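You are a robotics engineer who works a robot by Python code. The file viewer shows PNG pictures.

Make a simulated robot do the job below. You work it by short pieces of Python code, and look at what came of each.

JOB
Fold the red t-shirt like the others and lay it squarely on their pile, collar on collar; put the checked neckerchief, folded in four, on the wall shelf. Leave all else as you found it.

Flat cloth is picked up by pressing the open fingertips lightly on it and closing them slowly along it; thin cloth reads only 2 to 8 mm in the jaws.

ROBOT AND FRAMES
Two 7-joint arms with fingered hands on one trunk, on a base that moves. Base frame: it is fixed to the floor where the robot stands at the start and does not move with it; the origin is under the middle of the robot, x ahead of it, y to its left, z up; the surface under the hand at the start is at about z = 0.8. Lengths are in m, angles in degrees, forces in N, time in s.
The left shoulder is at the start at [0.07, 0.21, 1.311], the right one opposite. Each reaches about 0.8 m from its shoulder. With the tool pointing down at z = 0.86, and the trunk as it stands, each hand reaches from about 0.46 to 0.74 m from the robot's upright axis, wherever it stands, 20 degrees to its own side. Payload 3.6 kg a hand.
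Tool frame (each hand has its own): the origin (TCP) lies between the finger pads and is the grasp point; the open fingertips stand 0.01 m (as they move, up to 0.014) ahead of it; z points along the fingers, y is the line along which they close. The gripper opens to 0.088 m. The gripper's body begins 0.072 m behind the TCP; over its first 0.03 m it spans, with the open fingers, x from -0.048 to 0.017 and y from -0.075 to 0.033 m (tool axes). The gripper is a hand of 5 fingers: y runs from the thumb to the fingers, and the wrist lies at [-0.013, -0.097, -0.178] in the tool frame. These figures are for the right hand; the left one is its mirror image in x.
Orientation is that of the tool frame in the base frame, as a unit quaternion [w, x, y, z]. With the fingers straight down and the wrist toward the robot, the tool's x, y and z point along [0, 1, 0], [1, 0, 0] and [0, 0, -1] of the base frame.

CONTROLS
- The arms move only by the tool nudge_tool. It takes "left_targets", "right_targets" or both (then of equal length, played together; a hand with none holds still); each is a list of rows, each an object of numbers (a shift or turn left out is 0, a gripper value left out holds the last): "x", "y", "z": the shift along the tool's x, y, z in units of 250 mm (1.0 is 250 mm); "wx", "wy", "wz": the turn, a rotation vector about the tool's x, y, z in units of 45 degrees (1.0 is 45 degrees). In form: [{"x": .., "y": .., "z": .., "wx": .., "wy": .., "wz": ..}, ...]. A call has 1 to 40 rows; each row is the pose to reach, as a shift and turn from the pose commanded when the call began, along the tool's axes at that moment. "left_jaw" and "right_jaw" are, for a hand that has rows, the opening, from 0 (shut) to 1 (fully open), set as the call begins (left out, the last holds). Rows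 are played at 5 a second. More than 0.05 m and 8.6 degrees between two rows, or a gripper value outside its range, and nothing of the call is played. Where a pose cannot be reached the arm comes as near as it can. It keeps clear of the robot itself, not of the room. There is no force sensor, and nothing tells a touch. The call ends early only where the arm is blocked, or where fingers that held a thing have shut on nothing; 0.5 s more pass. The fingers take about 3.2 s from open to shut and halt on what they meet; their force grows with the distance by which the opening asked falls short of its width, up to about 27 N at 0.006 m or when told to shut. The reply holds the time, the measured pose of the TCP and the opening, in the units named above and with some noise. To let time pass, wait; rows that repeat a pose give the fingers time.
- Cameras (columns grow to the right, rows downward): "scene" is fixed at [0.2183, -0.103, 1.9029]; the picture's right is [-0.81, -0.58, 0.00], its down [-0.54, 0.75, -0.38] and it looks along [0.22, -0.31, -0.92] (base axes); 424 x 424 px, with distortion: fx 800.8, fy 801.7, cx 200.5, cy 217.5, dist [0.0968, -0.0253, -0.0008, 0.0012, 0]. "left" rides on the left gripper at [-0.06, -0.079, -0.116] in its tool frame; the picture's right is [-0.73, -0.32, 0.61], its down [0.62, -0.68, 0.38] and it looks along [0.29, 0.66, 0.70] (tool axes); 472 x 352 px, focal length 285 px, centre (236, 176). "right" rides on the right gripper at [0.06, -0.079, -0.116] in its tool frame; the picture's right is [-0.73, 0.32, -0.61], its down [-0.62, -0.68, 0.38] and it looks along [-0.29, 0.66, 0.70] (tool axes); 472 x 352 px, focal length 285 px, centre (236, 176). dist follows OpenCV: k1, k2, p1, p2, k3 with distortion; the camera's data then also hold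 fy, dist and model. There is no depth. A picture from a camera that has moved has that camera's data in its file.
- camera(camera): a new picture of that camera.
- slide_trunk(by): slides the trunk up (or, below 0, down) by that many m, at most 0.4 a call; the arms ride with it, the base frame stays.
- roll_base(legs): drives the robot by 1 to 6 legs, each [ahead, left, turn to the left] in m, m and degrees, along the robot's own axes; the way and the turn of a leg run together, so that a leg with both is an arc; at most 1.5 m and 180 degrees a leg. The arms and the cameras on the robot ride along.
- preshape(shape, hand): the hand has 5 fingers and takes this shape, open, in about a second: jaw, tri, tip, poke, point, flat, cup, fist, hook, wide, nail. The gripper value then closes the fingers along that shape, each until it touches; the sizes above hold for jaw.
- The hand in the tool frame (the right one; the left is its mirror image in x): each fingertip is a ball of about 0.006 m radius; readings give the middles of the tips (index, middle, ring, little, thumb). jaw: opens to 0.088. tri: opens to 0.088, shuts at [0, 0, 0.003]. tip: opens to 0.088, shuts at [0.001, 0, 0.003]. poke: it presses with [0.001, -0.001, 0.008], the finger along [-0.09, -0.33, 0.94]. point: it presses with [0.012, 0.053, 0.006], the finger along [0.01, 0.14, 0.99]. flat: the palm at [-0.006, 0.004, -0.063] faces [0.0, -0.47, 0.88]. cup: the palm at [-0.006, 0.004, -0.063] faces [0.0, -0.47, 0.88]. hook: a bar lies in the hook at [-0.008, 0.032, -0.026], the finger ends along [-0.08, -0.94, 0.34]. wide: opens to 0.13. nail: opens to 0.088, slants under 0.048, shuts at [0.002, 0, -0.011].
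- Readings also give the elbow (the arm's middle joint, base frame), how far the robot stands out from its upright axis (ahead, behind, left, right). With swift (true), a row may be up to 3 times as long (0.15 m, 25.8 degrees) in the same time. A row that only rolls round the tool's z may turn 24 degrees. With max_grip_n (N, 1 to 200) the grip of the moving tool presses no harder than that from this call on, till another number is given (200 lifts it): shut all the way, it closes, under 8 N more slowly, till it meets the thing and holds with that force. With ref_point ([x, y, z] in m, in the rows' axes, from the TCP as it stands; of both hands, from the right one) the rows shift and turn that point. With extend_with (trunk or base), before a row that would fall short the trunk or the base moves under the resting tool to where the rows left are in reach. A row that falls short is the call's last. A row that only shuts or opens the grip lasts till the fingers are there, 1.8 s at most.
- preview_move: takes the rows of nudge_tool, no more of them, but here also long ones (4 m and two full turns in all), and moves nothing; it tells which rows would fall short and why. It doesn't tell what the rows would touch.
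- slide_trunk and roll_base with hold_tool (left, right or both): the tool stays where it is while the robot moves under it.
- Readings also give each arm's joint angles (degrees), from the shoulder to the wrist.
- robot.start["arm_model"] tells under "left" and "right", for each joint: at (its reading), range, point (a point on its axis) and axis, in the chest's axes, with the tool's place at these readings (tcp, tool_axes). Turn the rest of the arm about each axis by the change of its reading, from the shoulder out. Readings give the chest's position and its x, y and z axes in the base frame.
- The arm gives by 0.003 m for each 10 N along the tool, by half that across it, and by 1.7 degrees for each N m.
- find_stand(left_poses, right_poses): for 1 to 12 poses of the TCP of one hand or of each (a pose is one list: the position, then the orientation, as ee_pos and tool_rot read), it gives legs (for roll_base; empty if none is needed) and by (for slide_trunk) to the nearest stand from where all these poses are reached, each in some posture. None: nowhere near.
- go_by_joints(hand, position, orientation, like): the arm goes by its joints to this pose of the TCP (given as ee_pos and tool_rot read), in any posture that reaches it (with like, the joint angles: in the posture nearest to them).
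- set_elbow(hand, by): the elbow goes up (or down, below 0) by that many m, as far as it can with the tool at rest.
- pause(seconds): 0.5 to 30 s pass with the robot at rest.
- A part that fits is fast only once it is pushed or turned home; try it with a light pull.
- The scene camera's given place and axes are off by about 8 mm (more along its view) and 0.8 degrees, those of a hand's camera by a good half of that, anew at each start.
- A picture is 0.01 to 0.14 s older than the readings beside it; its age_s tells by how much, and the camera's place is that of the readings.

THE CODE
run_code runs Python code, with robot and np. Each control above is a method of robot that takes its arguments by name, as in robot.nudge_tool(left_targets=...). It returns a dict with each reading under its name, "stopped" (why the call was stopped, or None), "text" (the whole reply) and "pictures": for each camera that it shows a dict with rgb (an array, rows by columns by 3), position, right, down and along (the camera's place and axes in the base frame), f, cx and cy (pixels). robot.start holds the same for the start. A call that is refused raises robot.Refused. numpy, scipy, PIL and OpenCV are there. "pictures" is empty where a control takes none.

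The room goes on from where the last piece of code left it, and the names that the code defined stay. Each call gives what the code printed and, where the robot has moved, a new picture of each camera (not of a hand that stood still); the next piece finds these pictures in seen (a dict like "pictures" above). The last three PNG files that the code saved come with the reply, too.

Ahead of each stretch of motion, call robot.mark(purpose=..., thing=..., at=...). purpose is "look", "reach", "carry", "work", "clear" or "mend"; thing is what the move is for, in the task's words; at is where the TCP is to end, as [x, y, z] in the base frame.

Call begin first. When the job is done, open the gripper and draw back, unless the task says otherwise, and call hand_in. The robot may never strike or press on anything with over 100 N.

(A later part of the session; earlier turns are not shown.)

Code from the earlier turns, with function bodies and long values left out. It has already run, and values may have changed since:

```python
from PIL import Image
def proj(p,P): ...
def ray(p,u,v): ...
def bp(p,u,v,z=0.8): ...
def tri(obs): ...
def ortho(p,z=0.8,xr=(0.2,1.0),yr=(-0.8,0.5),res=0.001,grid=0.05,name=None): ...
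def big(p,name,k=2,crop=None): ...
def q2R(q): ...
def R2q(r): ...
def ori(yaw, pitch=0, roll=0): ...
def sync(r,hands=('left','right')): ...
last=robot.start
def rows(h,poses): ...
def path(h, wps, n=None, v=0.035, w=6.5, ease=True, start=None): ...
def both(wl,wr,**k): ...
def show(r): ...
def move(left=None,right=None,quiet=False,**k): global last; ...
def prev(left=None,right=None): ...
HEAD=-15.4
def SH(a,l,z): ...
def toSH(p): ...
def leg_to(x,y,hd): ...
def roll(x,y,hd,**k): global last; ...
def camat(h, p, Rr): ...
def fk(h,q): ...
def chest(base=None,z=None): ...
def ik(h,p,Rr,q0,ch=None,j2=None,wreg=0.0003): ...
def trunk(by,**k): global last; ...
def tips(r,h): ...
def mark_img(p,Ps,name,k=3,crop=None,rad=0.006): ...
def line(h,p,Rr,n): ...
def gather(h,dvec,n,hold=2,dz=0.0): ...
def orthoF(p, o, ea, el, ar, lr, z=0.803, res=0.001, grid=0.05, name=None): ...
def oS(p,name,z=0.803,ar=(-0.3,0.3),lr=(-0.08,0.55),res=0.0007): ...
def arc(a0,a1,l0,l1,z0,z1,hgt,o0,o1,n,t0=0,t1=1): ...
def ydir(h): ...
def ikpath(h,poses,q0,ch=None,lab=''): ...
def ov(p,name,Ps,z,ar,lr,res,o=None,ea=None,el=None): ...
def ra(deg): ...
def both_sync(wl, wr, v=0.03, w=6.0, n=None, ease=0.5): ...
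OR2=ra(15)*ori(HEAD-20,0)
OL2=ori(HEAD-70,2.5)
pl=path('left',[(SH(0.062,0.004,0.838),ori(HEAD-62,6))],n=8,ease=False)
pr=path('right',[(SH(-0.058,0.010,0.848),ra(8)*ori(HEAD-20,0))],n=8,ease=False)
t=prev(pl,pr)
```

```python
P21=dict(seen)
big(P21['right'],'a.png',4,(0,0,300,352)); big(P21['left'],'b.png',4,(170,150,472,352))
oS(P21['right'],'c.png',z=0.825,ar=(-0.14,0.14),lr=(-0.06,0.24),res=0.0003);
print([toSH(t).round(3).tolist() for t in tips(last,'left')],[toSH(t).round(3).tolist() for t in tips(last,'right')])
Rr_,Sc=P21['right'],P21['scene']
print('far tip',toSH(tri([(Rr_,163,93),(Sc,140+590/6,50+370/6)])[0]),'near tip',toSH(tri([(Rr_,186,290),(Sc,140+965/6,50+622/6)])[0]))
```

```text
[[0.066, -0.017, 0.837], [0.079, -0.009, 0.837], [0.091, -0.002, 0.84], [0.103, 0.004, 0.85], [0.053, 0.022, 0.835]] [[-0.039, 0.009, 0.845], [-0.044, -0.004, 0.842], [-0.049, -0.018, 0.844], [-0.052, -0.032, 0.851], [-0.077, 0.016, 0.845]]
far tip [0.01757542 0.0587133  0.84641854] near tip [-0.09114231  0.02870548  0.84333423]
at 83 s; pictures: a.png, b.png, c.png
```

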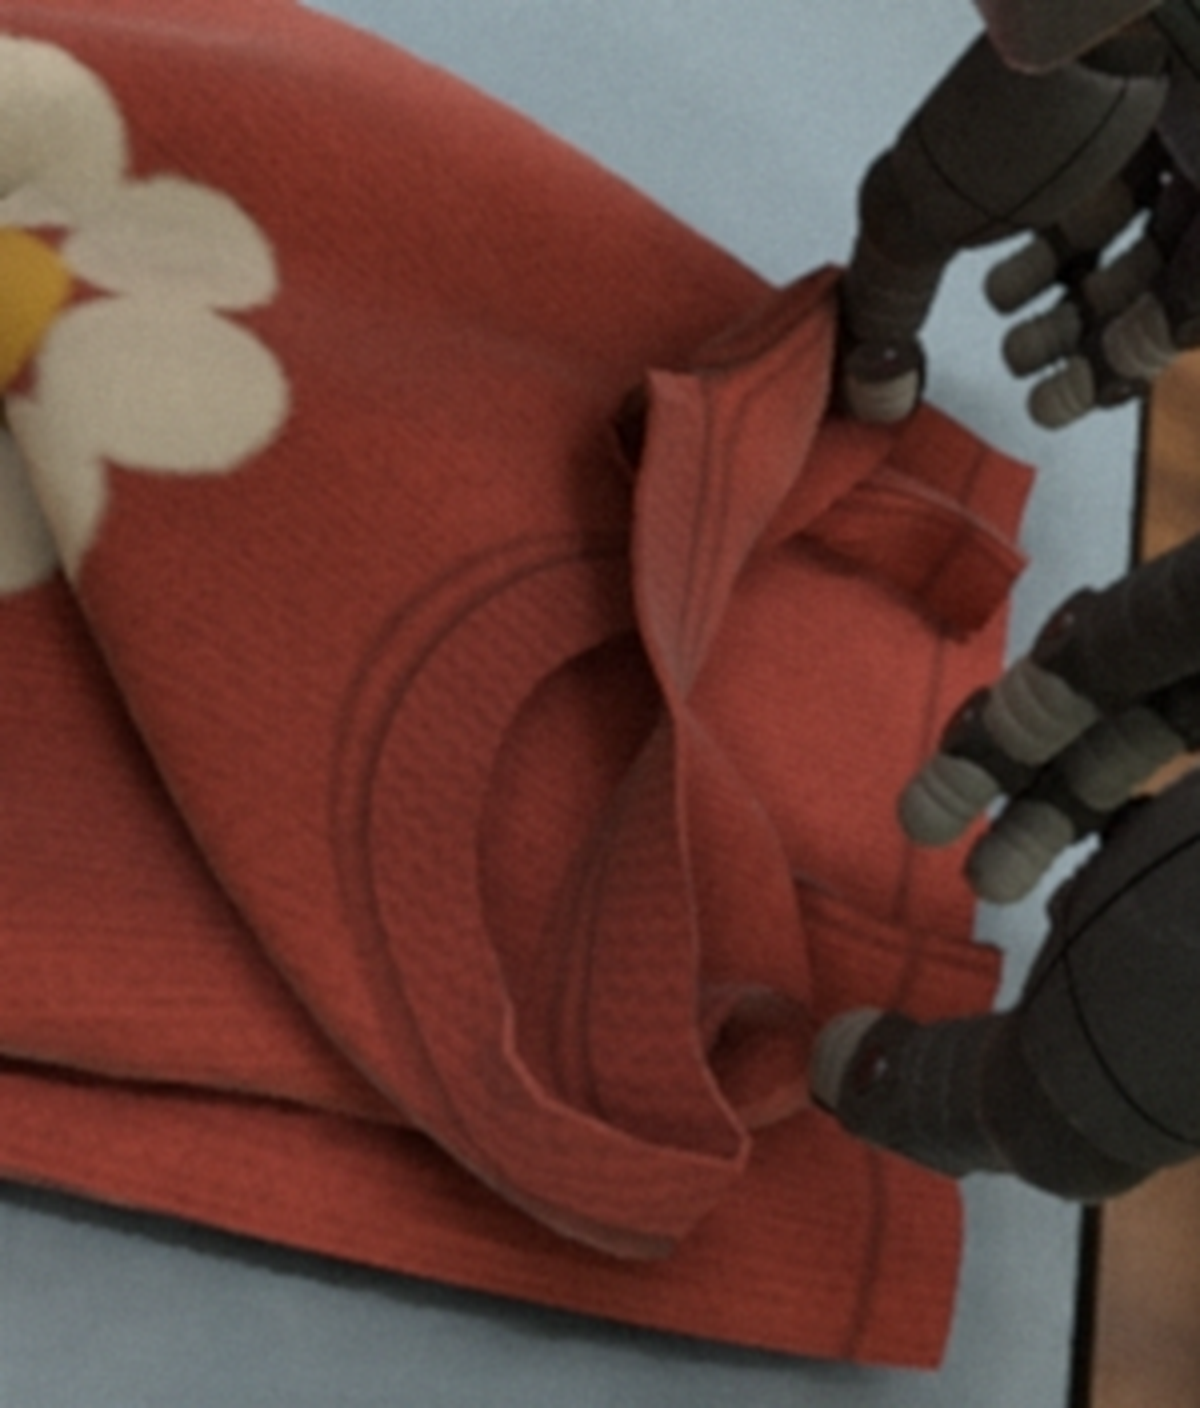

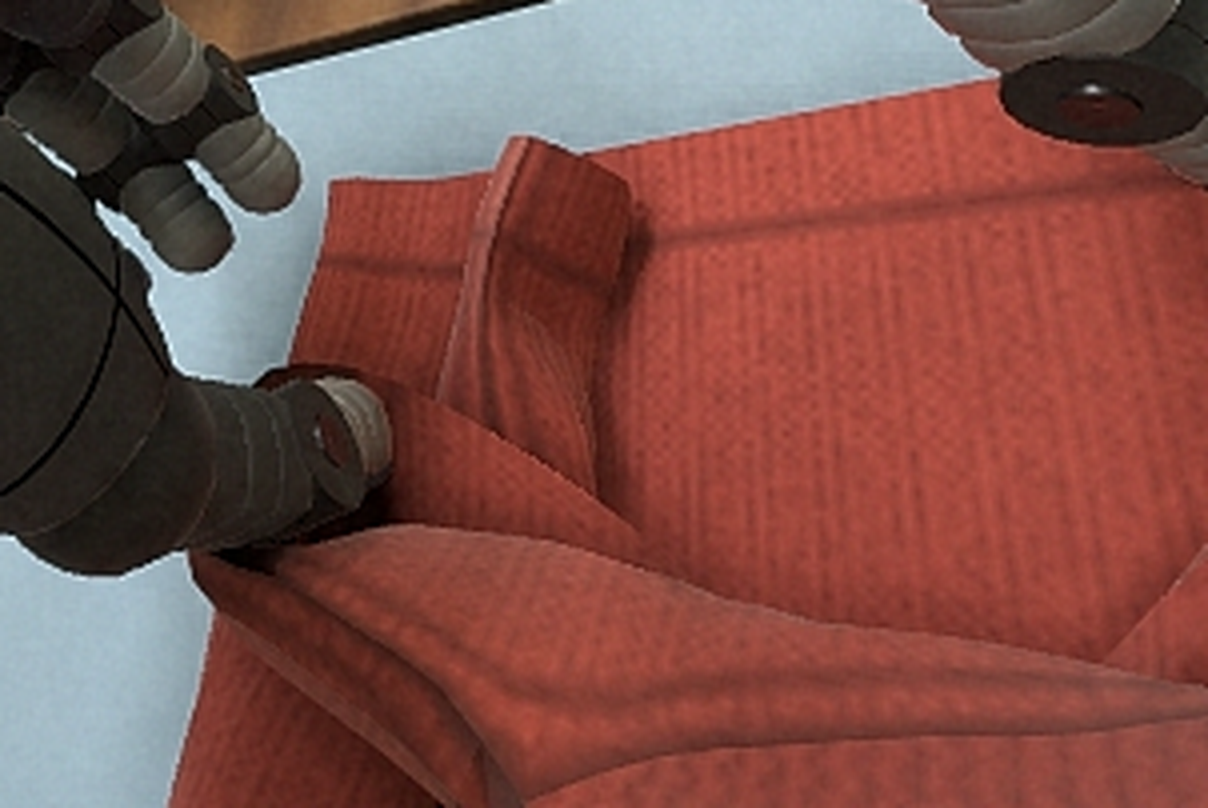

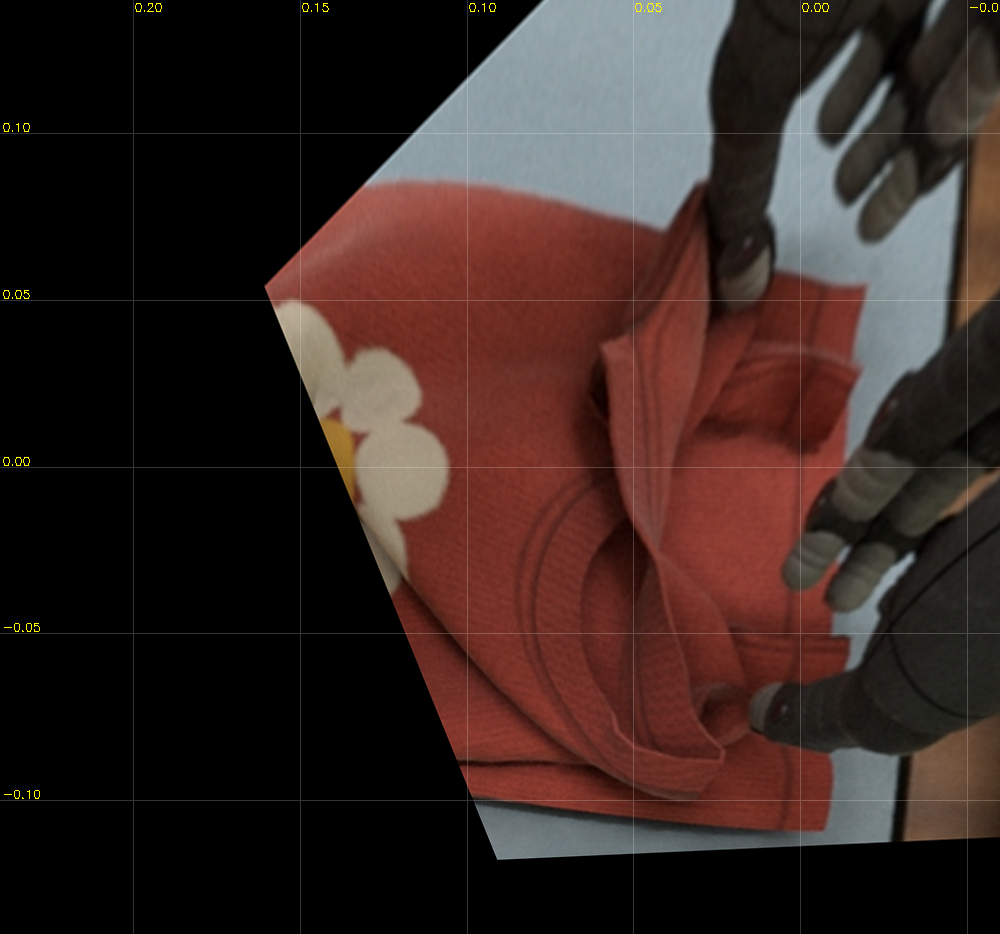

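```python
OL=ori(HEAD-80,0); OR=ori(HEAD+62,0)
wl=[(SH(0.062,0.002,0.868),ori(HEAD-62,6)),(SH(0.04,0.03,0.888),ori(HEAD-72,3)),(SH(0.020,0.052,0.882),OL)]
wr=[(SH(-0.064,0.004,0.874),ra(6)*ori(HEAD-12,0)),(SH(-0.080,0.02,0.890),ori(HEAD+35,0)),(SH(-0.079,0.040,0.882),OR)]
pl,pr=both_sync(wl,wr,w=8.0,ease=0.3); print(len(pl))
t=prev(pl,pr); print(t)
if t.startswith('every'):
    robot.mark(purpose='mend',thing='red t-shirt',at=SH(0.020,0.052,0.84).tolist())
    r=move(pl,pr,left_jaw=0.42,right_jaw=0.42)
    c=robot.camera(camera='scene')['pictures']['scene']; big(c,'a.png',6,(140,50,340,245))
```

```text
13
every row is in reach
left fingertips at the last pose, as now bent (base frame): [[0.519, -0.651, 0.879], [0.533, -0.652, 0.879], [0.547, -0.653, 0.882], [0.56, -0.656, 0.892], [0.528, -0.612, 0.88]]
right fingertips at the last pose, as now bent (base frame): [[0.436, -0.6, 0.879], [0.446, -0.61, 0.879], [0.456, -0.619, 0.882], [0.467, -0.627, 0.892], [0.413, -0.632, 0.879]]
t 85.6 stopped None
left [ 0.5261 -0.6314  0.8825] err mm [0.4 0.6 0.5] ang 0.1 grip 0.0372 J [70.0, 5.1, -85.2, 63.4, 80.3, -47.6, -16.0] elb [0.484, -0.25, 1.103]
right [ 0.4266 -0.6169  0.8821] err mm [-0.4  0.4  0.1] ang 0.1 grip 0.0352 J [55.1, 55.8, -72.9, 108.0, 84.4, -50.2, -27.8] elb [0.095, -0.794, 1.102]
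at 86 s; pictures: scene, right, left, a.png
```

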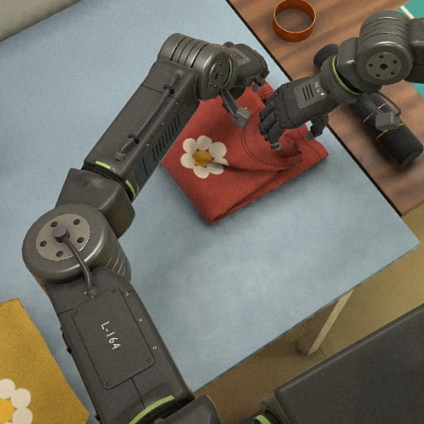

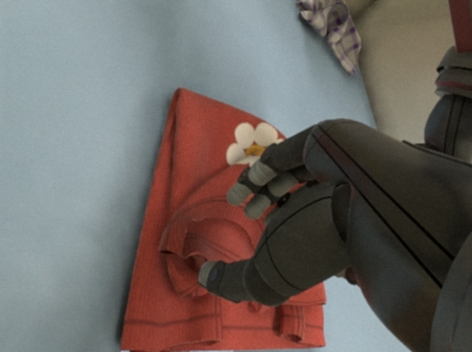

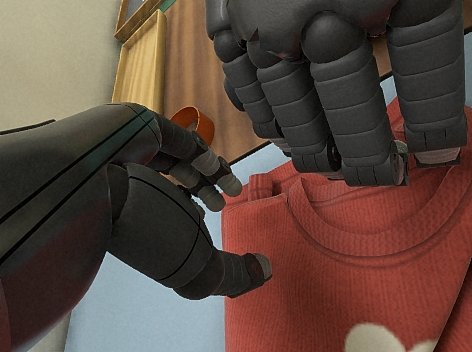

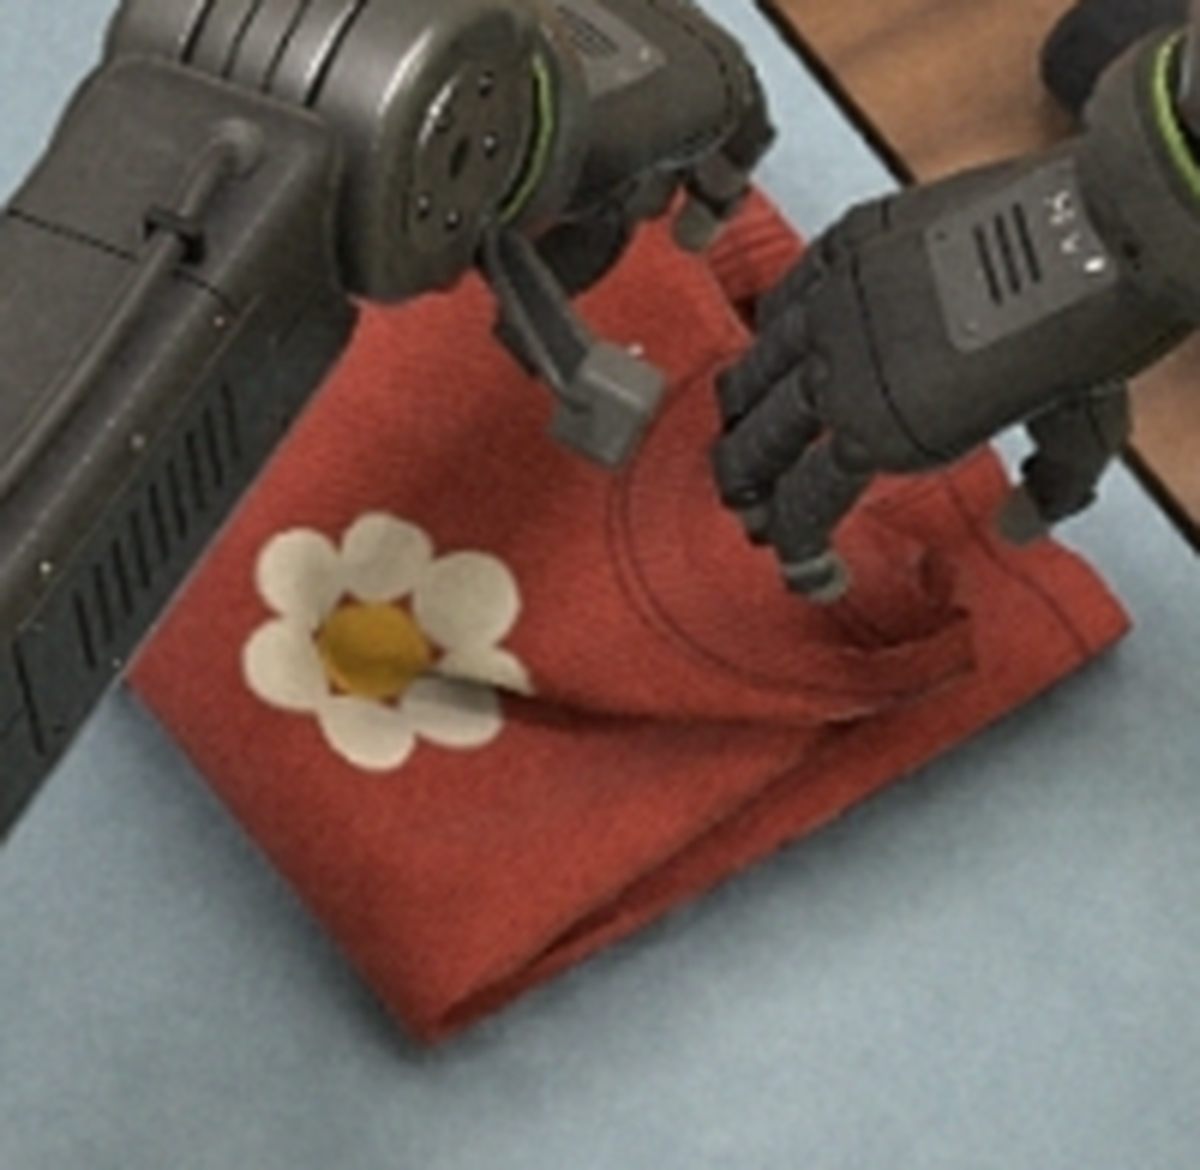

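```python
P22=dict(seen)
big(P22['right'],'a.png',4.5,(100,80,340,352)); big(P22['left'],'b.png',4,(200,90,472,352))
oS(P22['left'],'c.png',z=0.825,ar=(-0.14,0.14),lr=(-0.06,0.24),res=0.0003);
```

```text
at 86 s; pictures: a.png, b.png, c.png
```

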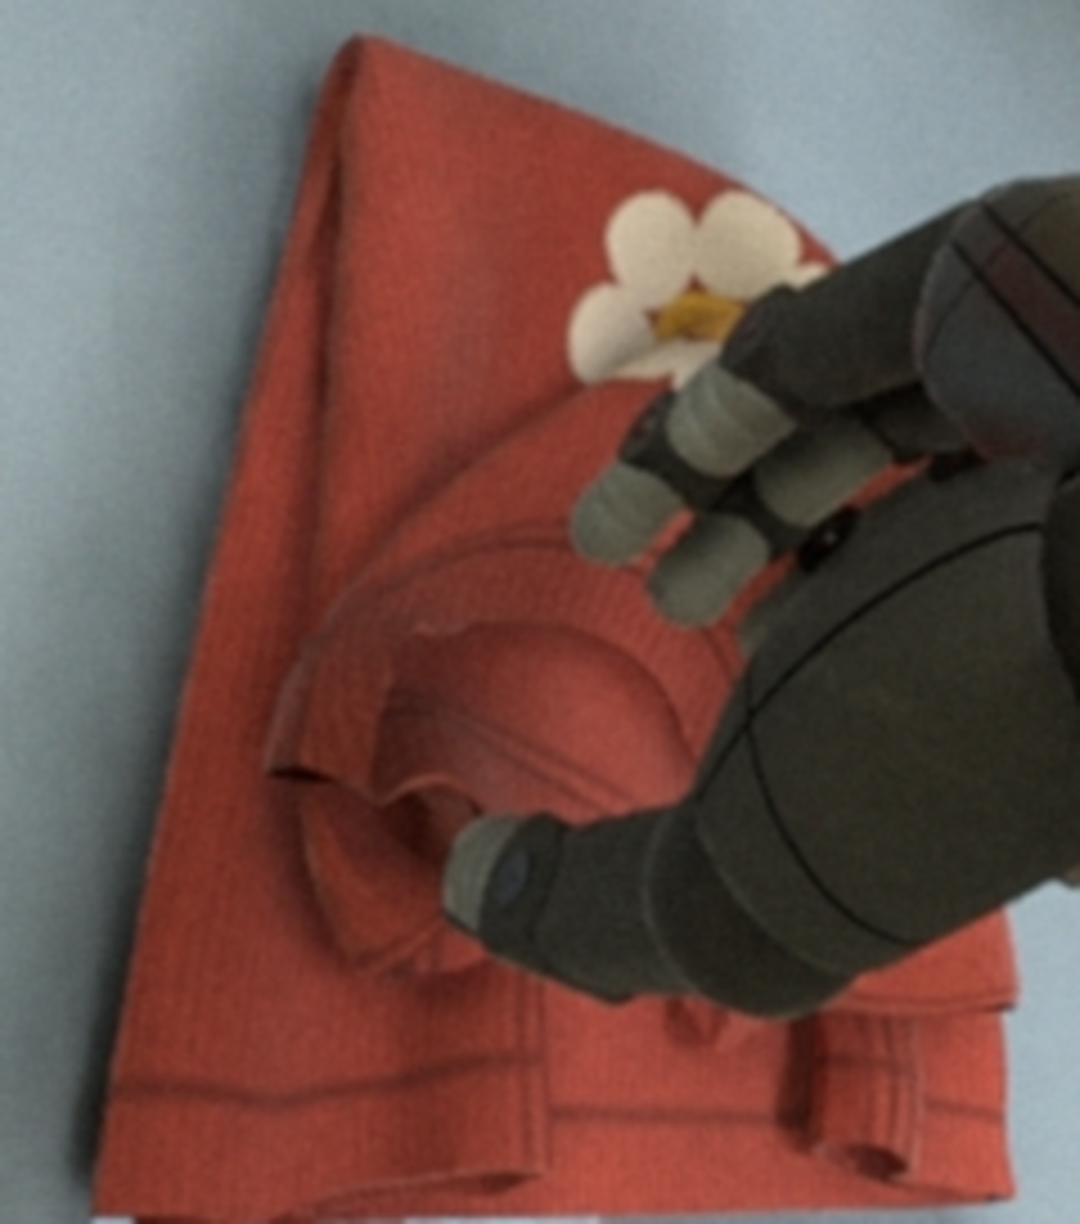

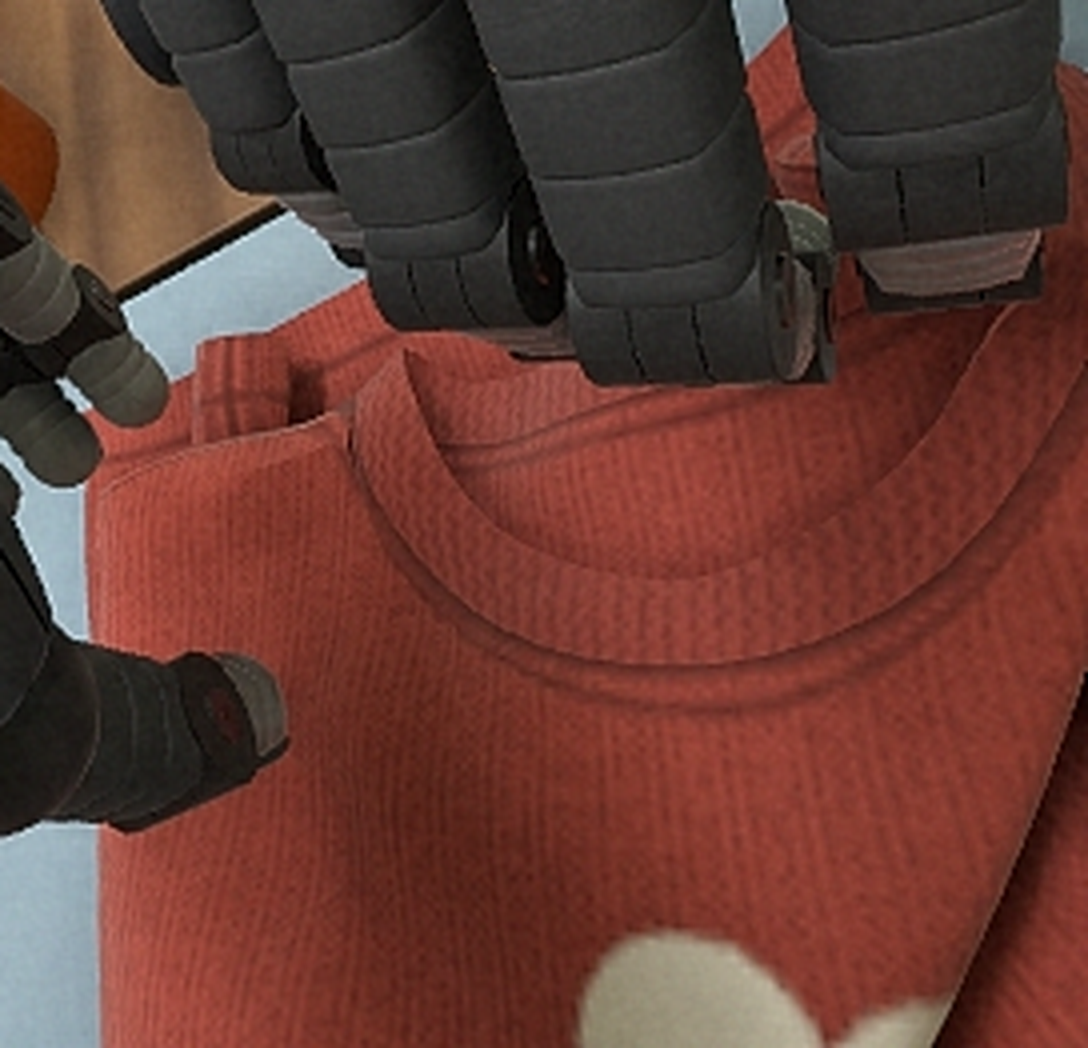

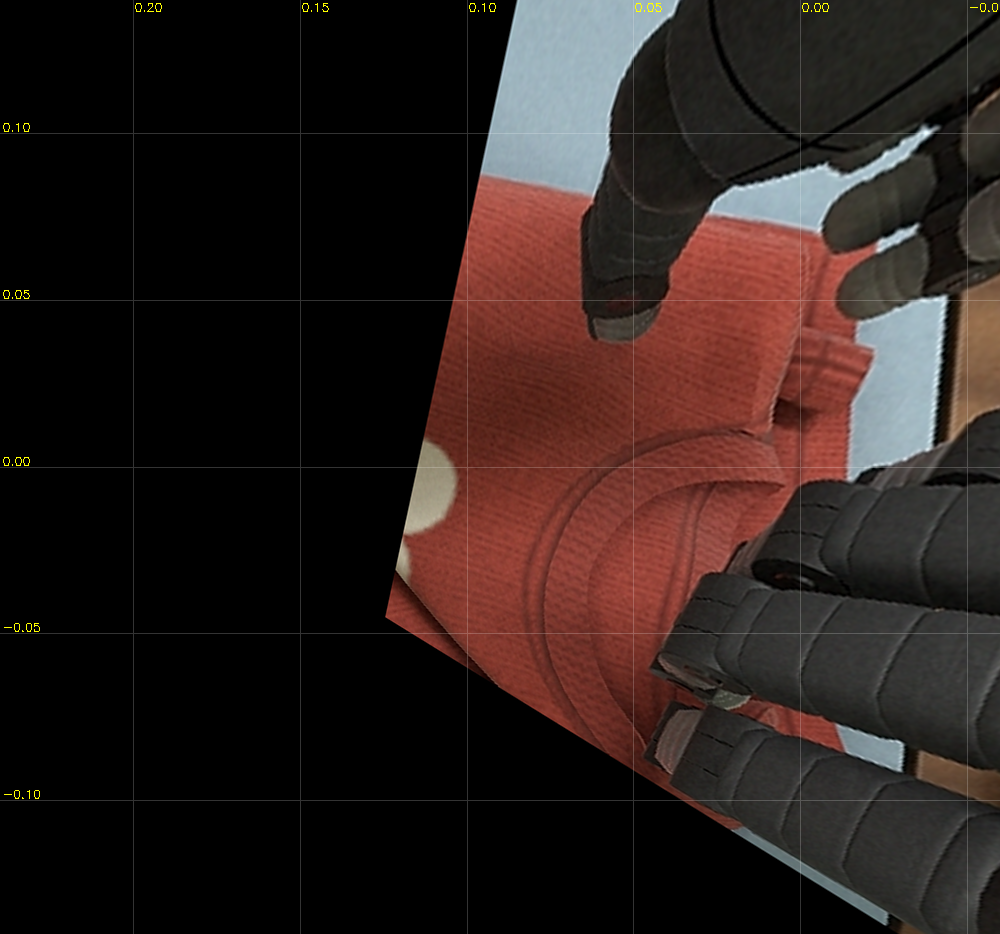

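```python
X,e=tri([(P22['right'],184.9,257.8),(P21['right'],186,290),(P22['scene'],300.8,153.7)]); print(toSH(X),e)
robot.mark(purpose='mend',thing='red t-shirt',at=SH(-0.100,0.015,0.875).tolist())
r=move(None,path('right',[(SH(-0.083,0.036,0.855),OR),(SH(-0.084,0.035,0.838),OR)],n=4),quiet=True)
r=move(None,gather('right',ydir('right')*0.003,3,3),right_jaw=0,quiet=True)
big(robot.camera(camera='right')['pictures']['right'],'a.png',3,(60,60,360,352))
r=move(None,path('right',[(SH(-0.090,0.030,0.868),OR),(SH(-0.100,0.017,0.878),OR)],n=5))
c=robot.camera(camera='scene')['pictures']['scene']; big(c,'b.png',6,(140,50,340,245))
```

```text
[-0.09211695  0.03117479  0.85051626] [0.0015266062037536754, 0.0008045841669057473, 0.0014914435849515922]
t 92.0 stopped None
left [ 0.5261 -0.6315  0.8827] err mm [0.4 0.5 0.7] ang 0.2 grip 0.0372 J [70.0, 5.1, -85.1, 63.3, 80.5, -47.7, -16.2] elb [0.484, -0.25, 1.103]
right [ 0.3998 -0.6334  0.8778] err mm [-0.9  0.4 -0.2] ang 0.2 grip 0.0 J [53.9, 61.4, -73.7, 110.9, 86.9, -47.8, -31.0] elb [0.067, -0.801, 1.112]
at 92 s; pictures: scene, right, a.png, b.png
```

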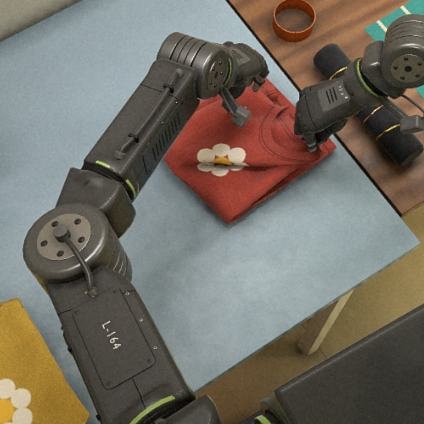

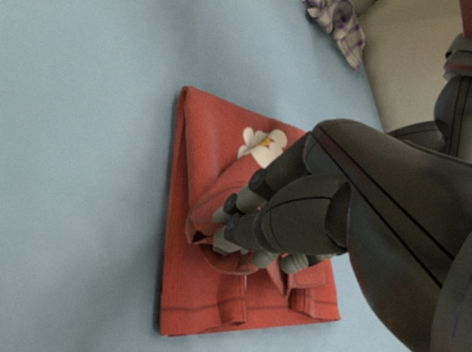

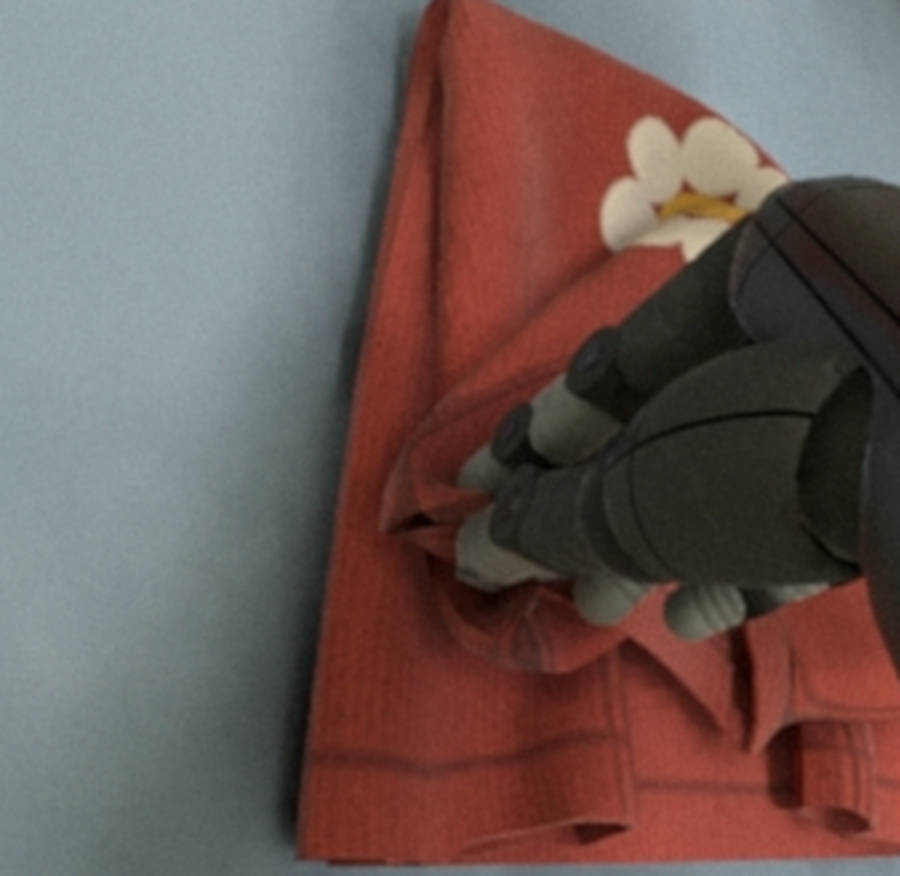

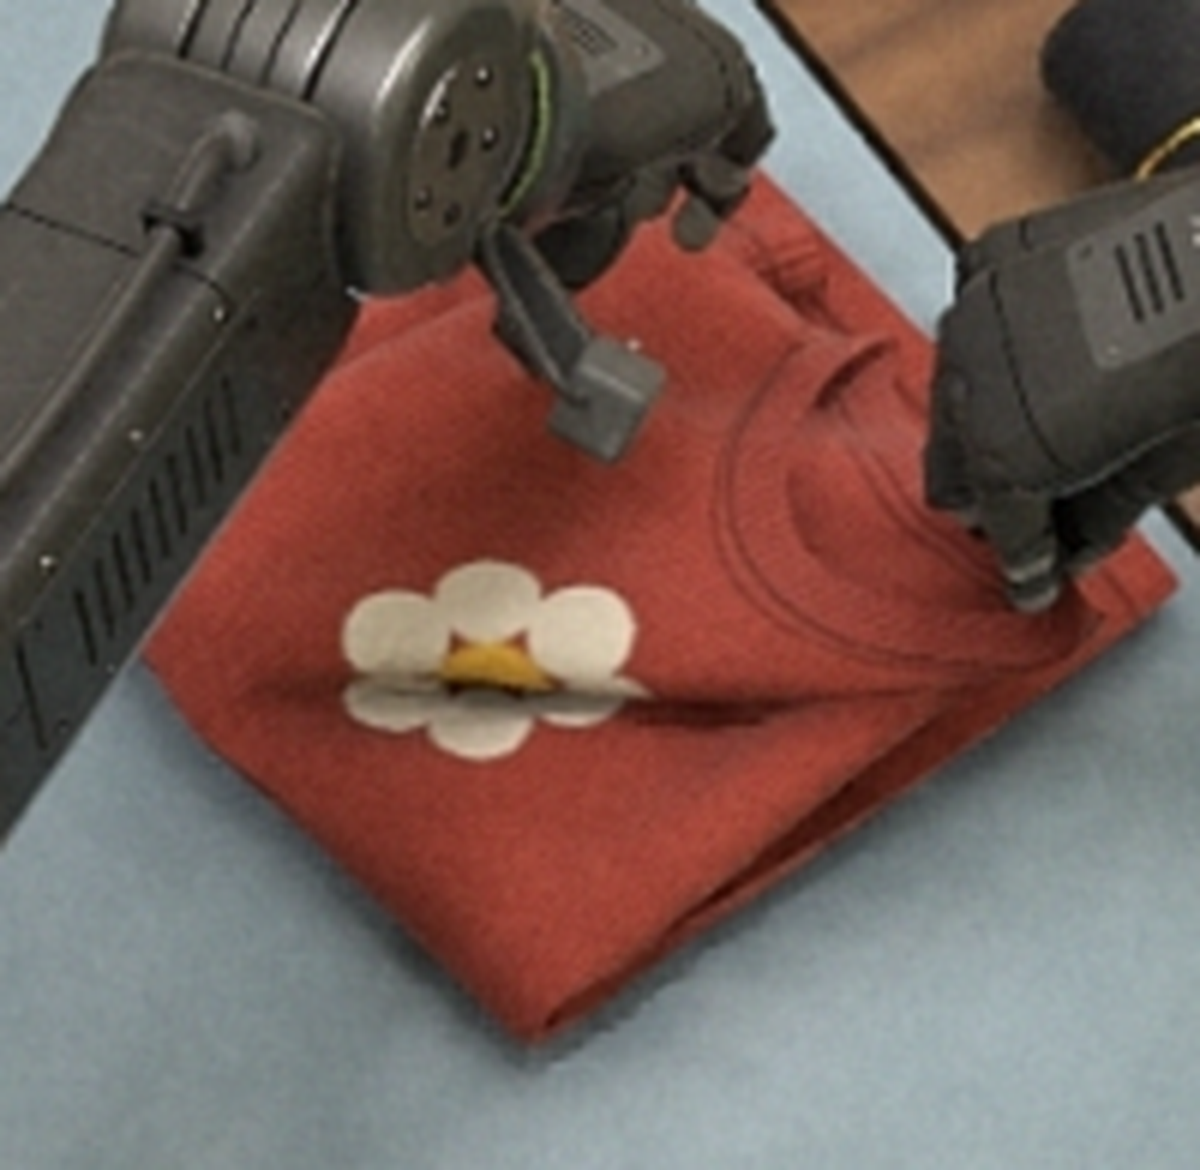

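```python
P23=dict(seen); P23['left']=robot.camera(camera='left')['pictures']['left']
def enh(p,name,k,crop,g=1.0):
    im=p['rgb'][crop[1]:crop[3],crop[0]:crop[2]].astype(np.float32)
    lum=im.mean(2); lo,hi=np.percentile(lum,1),np.percentile(lum,99)
    im=np.clip((im-lo*0.7)/(hi-lo*0.7)*230,0,255).astype(np.uint8)
    Image.fromarray(im).resize((int(im.shape[1]*k),int(im.shape[0]*k)),Image.LANCZOS).save(name)
enh(P23['right'],'a.png',5,(140,80,350,345)); enh(P23['left'],'b.png',4,(200,90,472,352))
oS(P23['scene'],'c.png',z=0.82,ar=(-0.16,0.14),lr=(-0.08,0.24),res=0.0003);
```

```text
at 92 s; pictures: a.png, b.png, c.png
```

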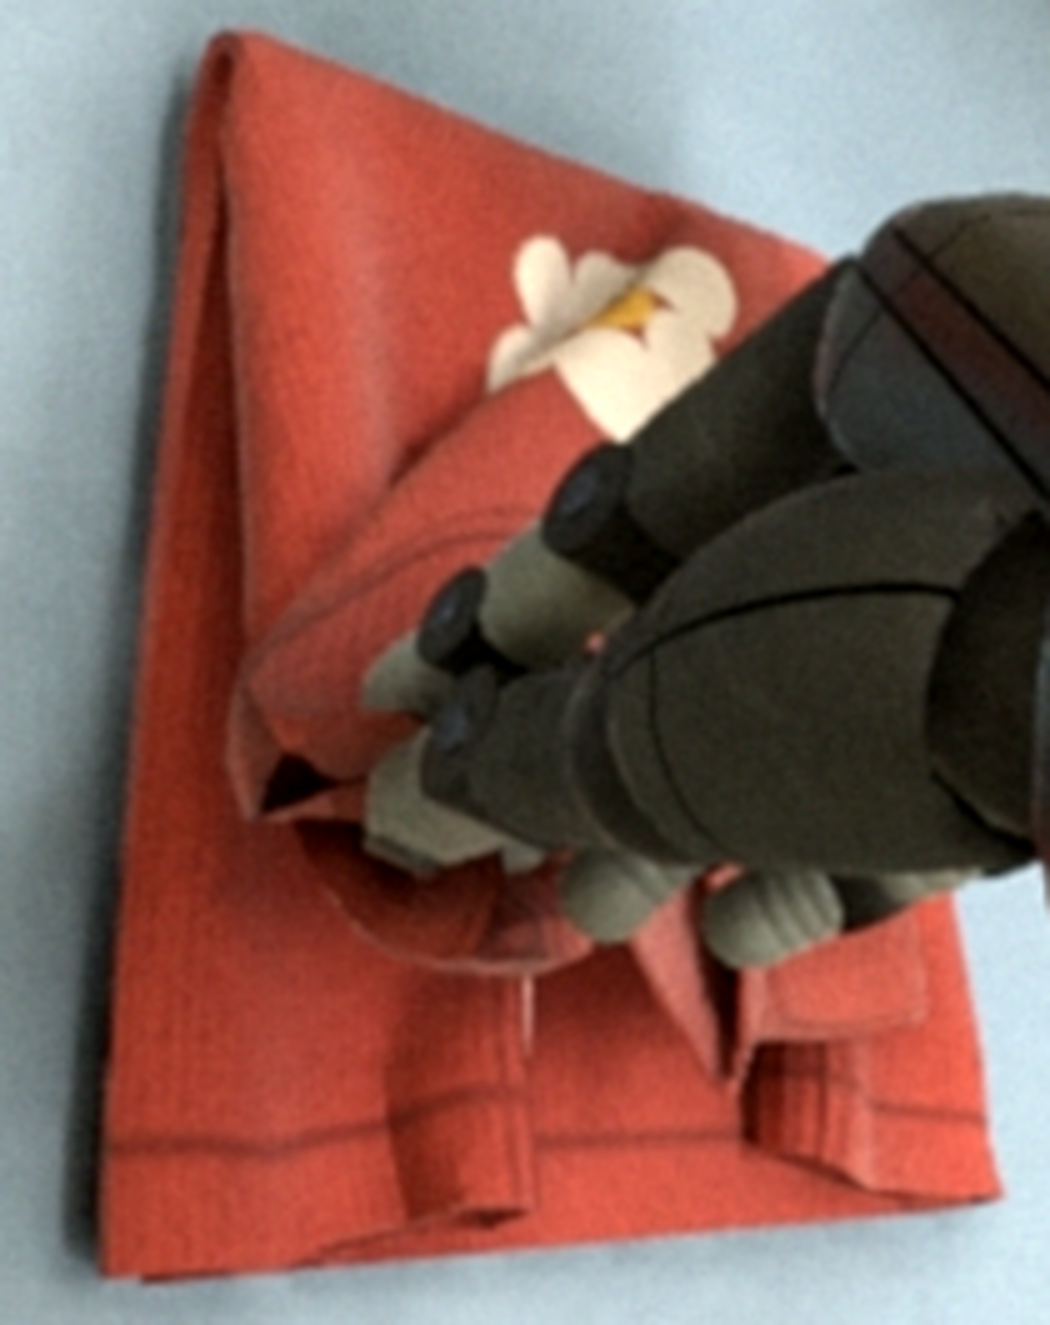

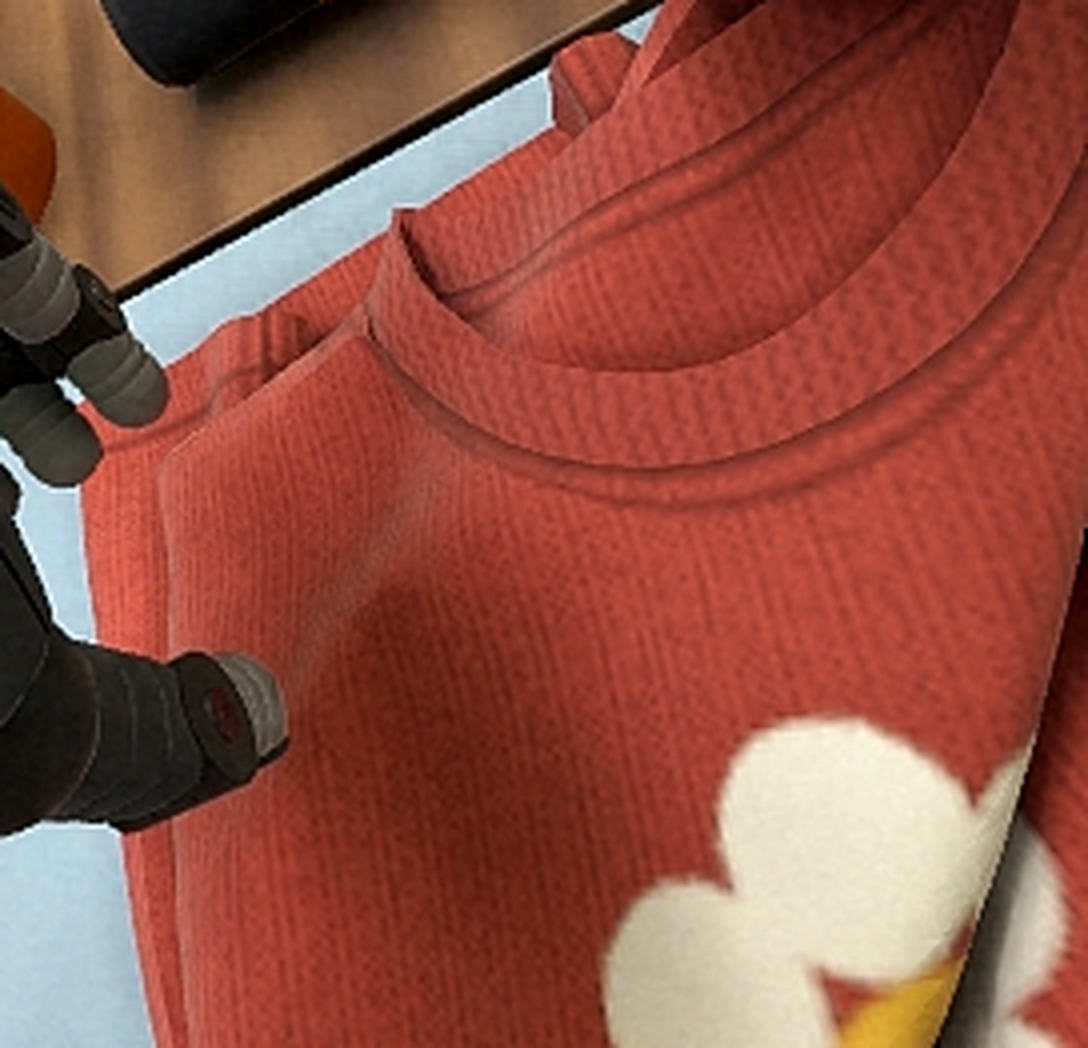

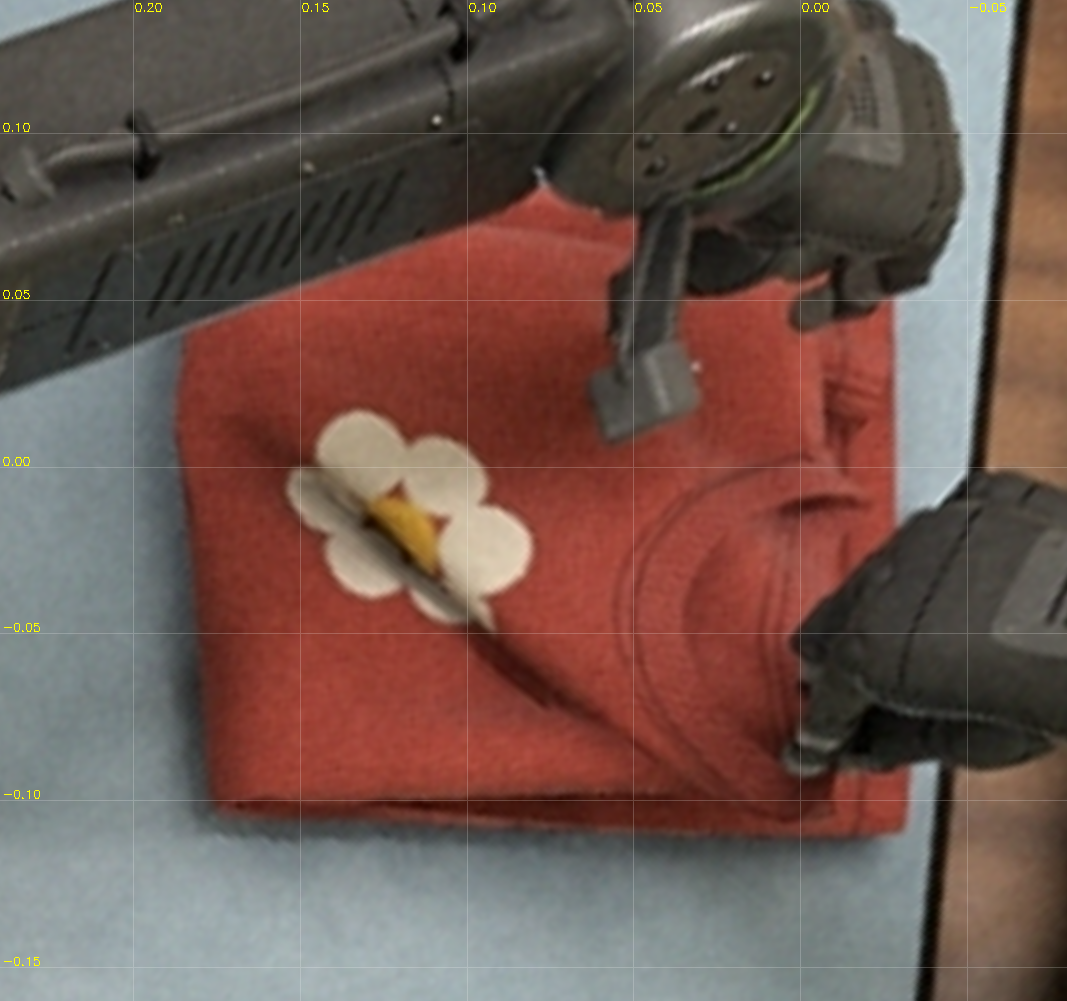

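```python
robot.mark(purpose='mend',thing='red t-shirt',at=SH(-0.060,0.004,0.84).tolist())
pl=path('left',[(SH(0.075,0.05,0.90),ori(HEAD-70,0))],n=9)
pr=path('right',[(SH(-0.097,0.010,0.856),OR),(SH(-0.078,0.005,0.846),OR),(SH(-0.058,0.003,0.840),OR)],n=9)
t=prev(pl,pr); print(t)
if t.startswith('every'):
    r=move(pl,pr)
    c=robot.camera(camera='scene')['pictures']['scene']; big(c,'b.png',6,(140,50,340,245))
    enh(robot.camera(camera='right')['pictures']['right'],'a.png',4.5,(80,60,340,352))
```

```text
every row is in reach
left fingertips at the last pose, as now bent (base frame): [[0.576, -0.673, 0.897], [0.59, -0.672, 0.897], [0.604, -0.672, 0.9], [0.617, -0.671, 0.91], [0.577, -0.624, 0.898]]
right fingertips at the last pose, as now bent (base frame): [[0.437, -0.65, 0.835], [0.444, -0.666, 0.836], [0.453, -0.675, 0.84], [0.462, -0.683, 0.85], [0.434, -0.662, 0.837]]
t 94.6 stopped None
left [ 0.5782 -0.6478  0.9001] err mm [0.  0.8 0.1] ang 0.5 grip 0.0372 J [72.4, -0.4, -82.0, 49.0, 81.1, -48.5, -15.8] elb [0.475, -0.278, 1.117]
right [ 0.4366 -0.6586  0.8397] err mm [-0.8 -0.1 -0.3] ang 0.1 grip 0.0 J [52.4, 54.1, -73.1, 96.1, 91.1, -47.7, -41.8] elb [0.097, -0.789, 1.09]
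at 95 s; pictures: scene, right, left, b.png, a.png
```

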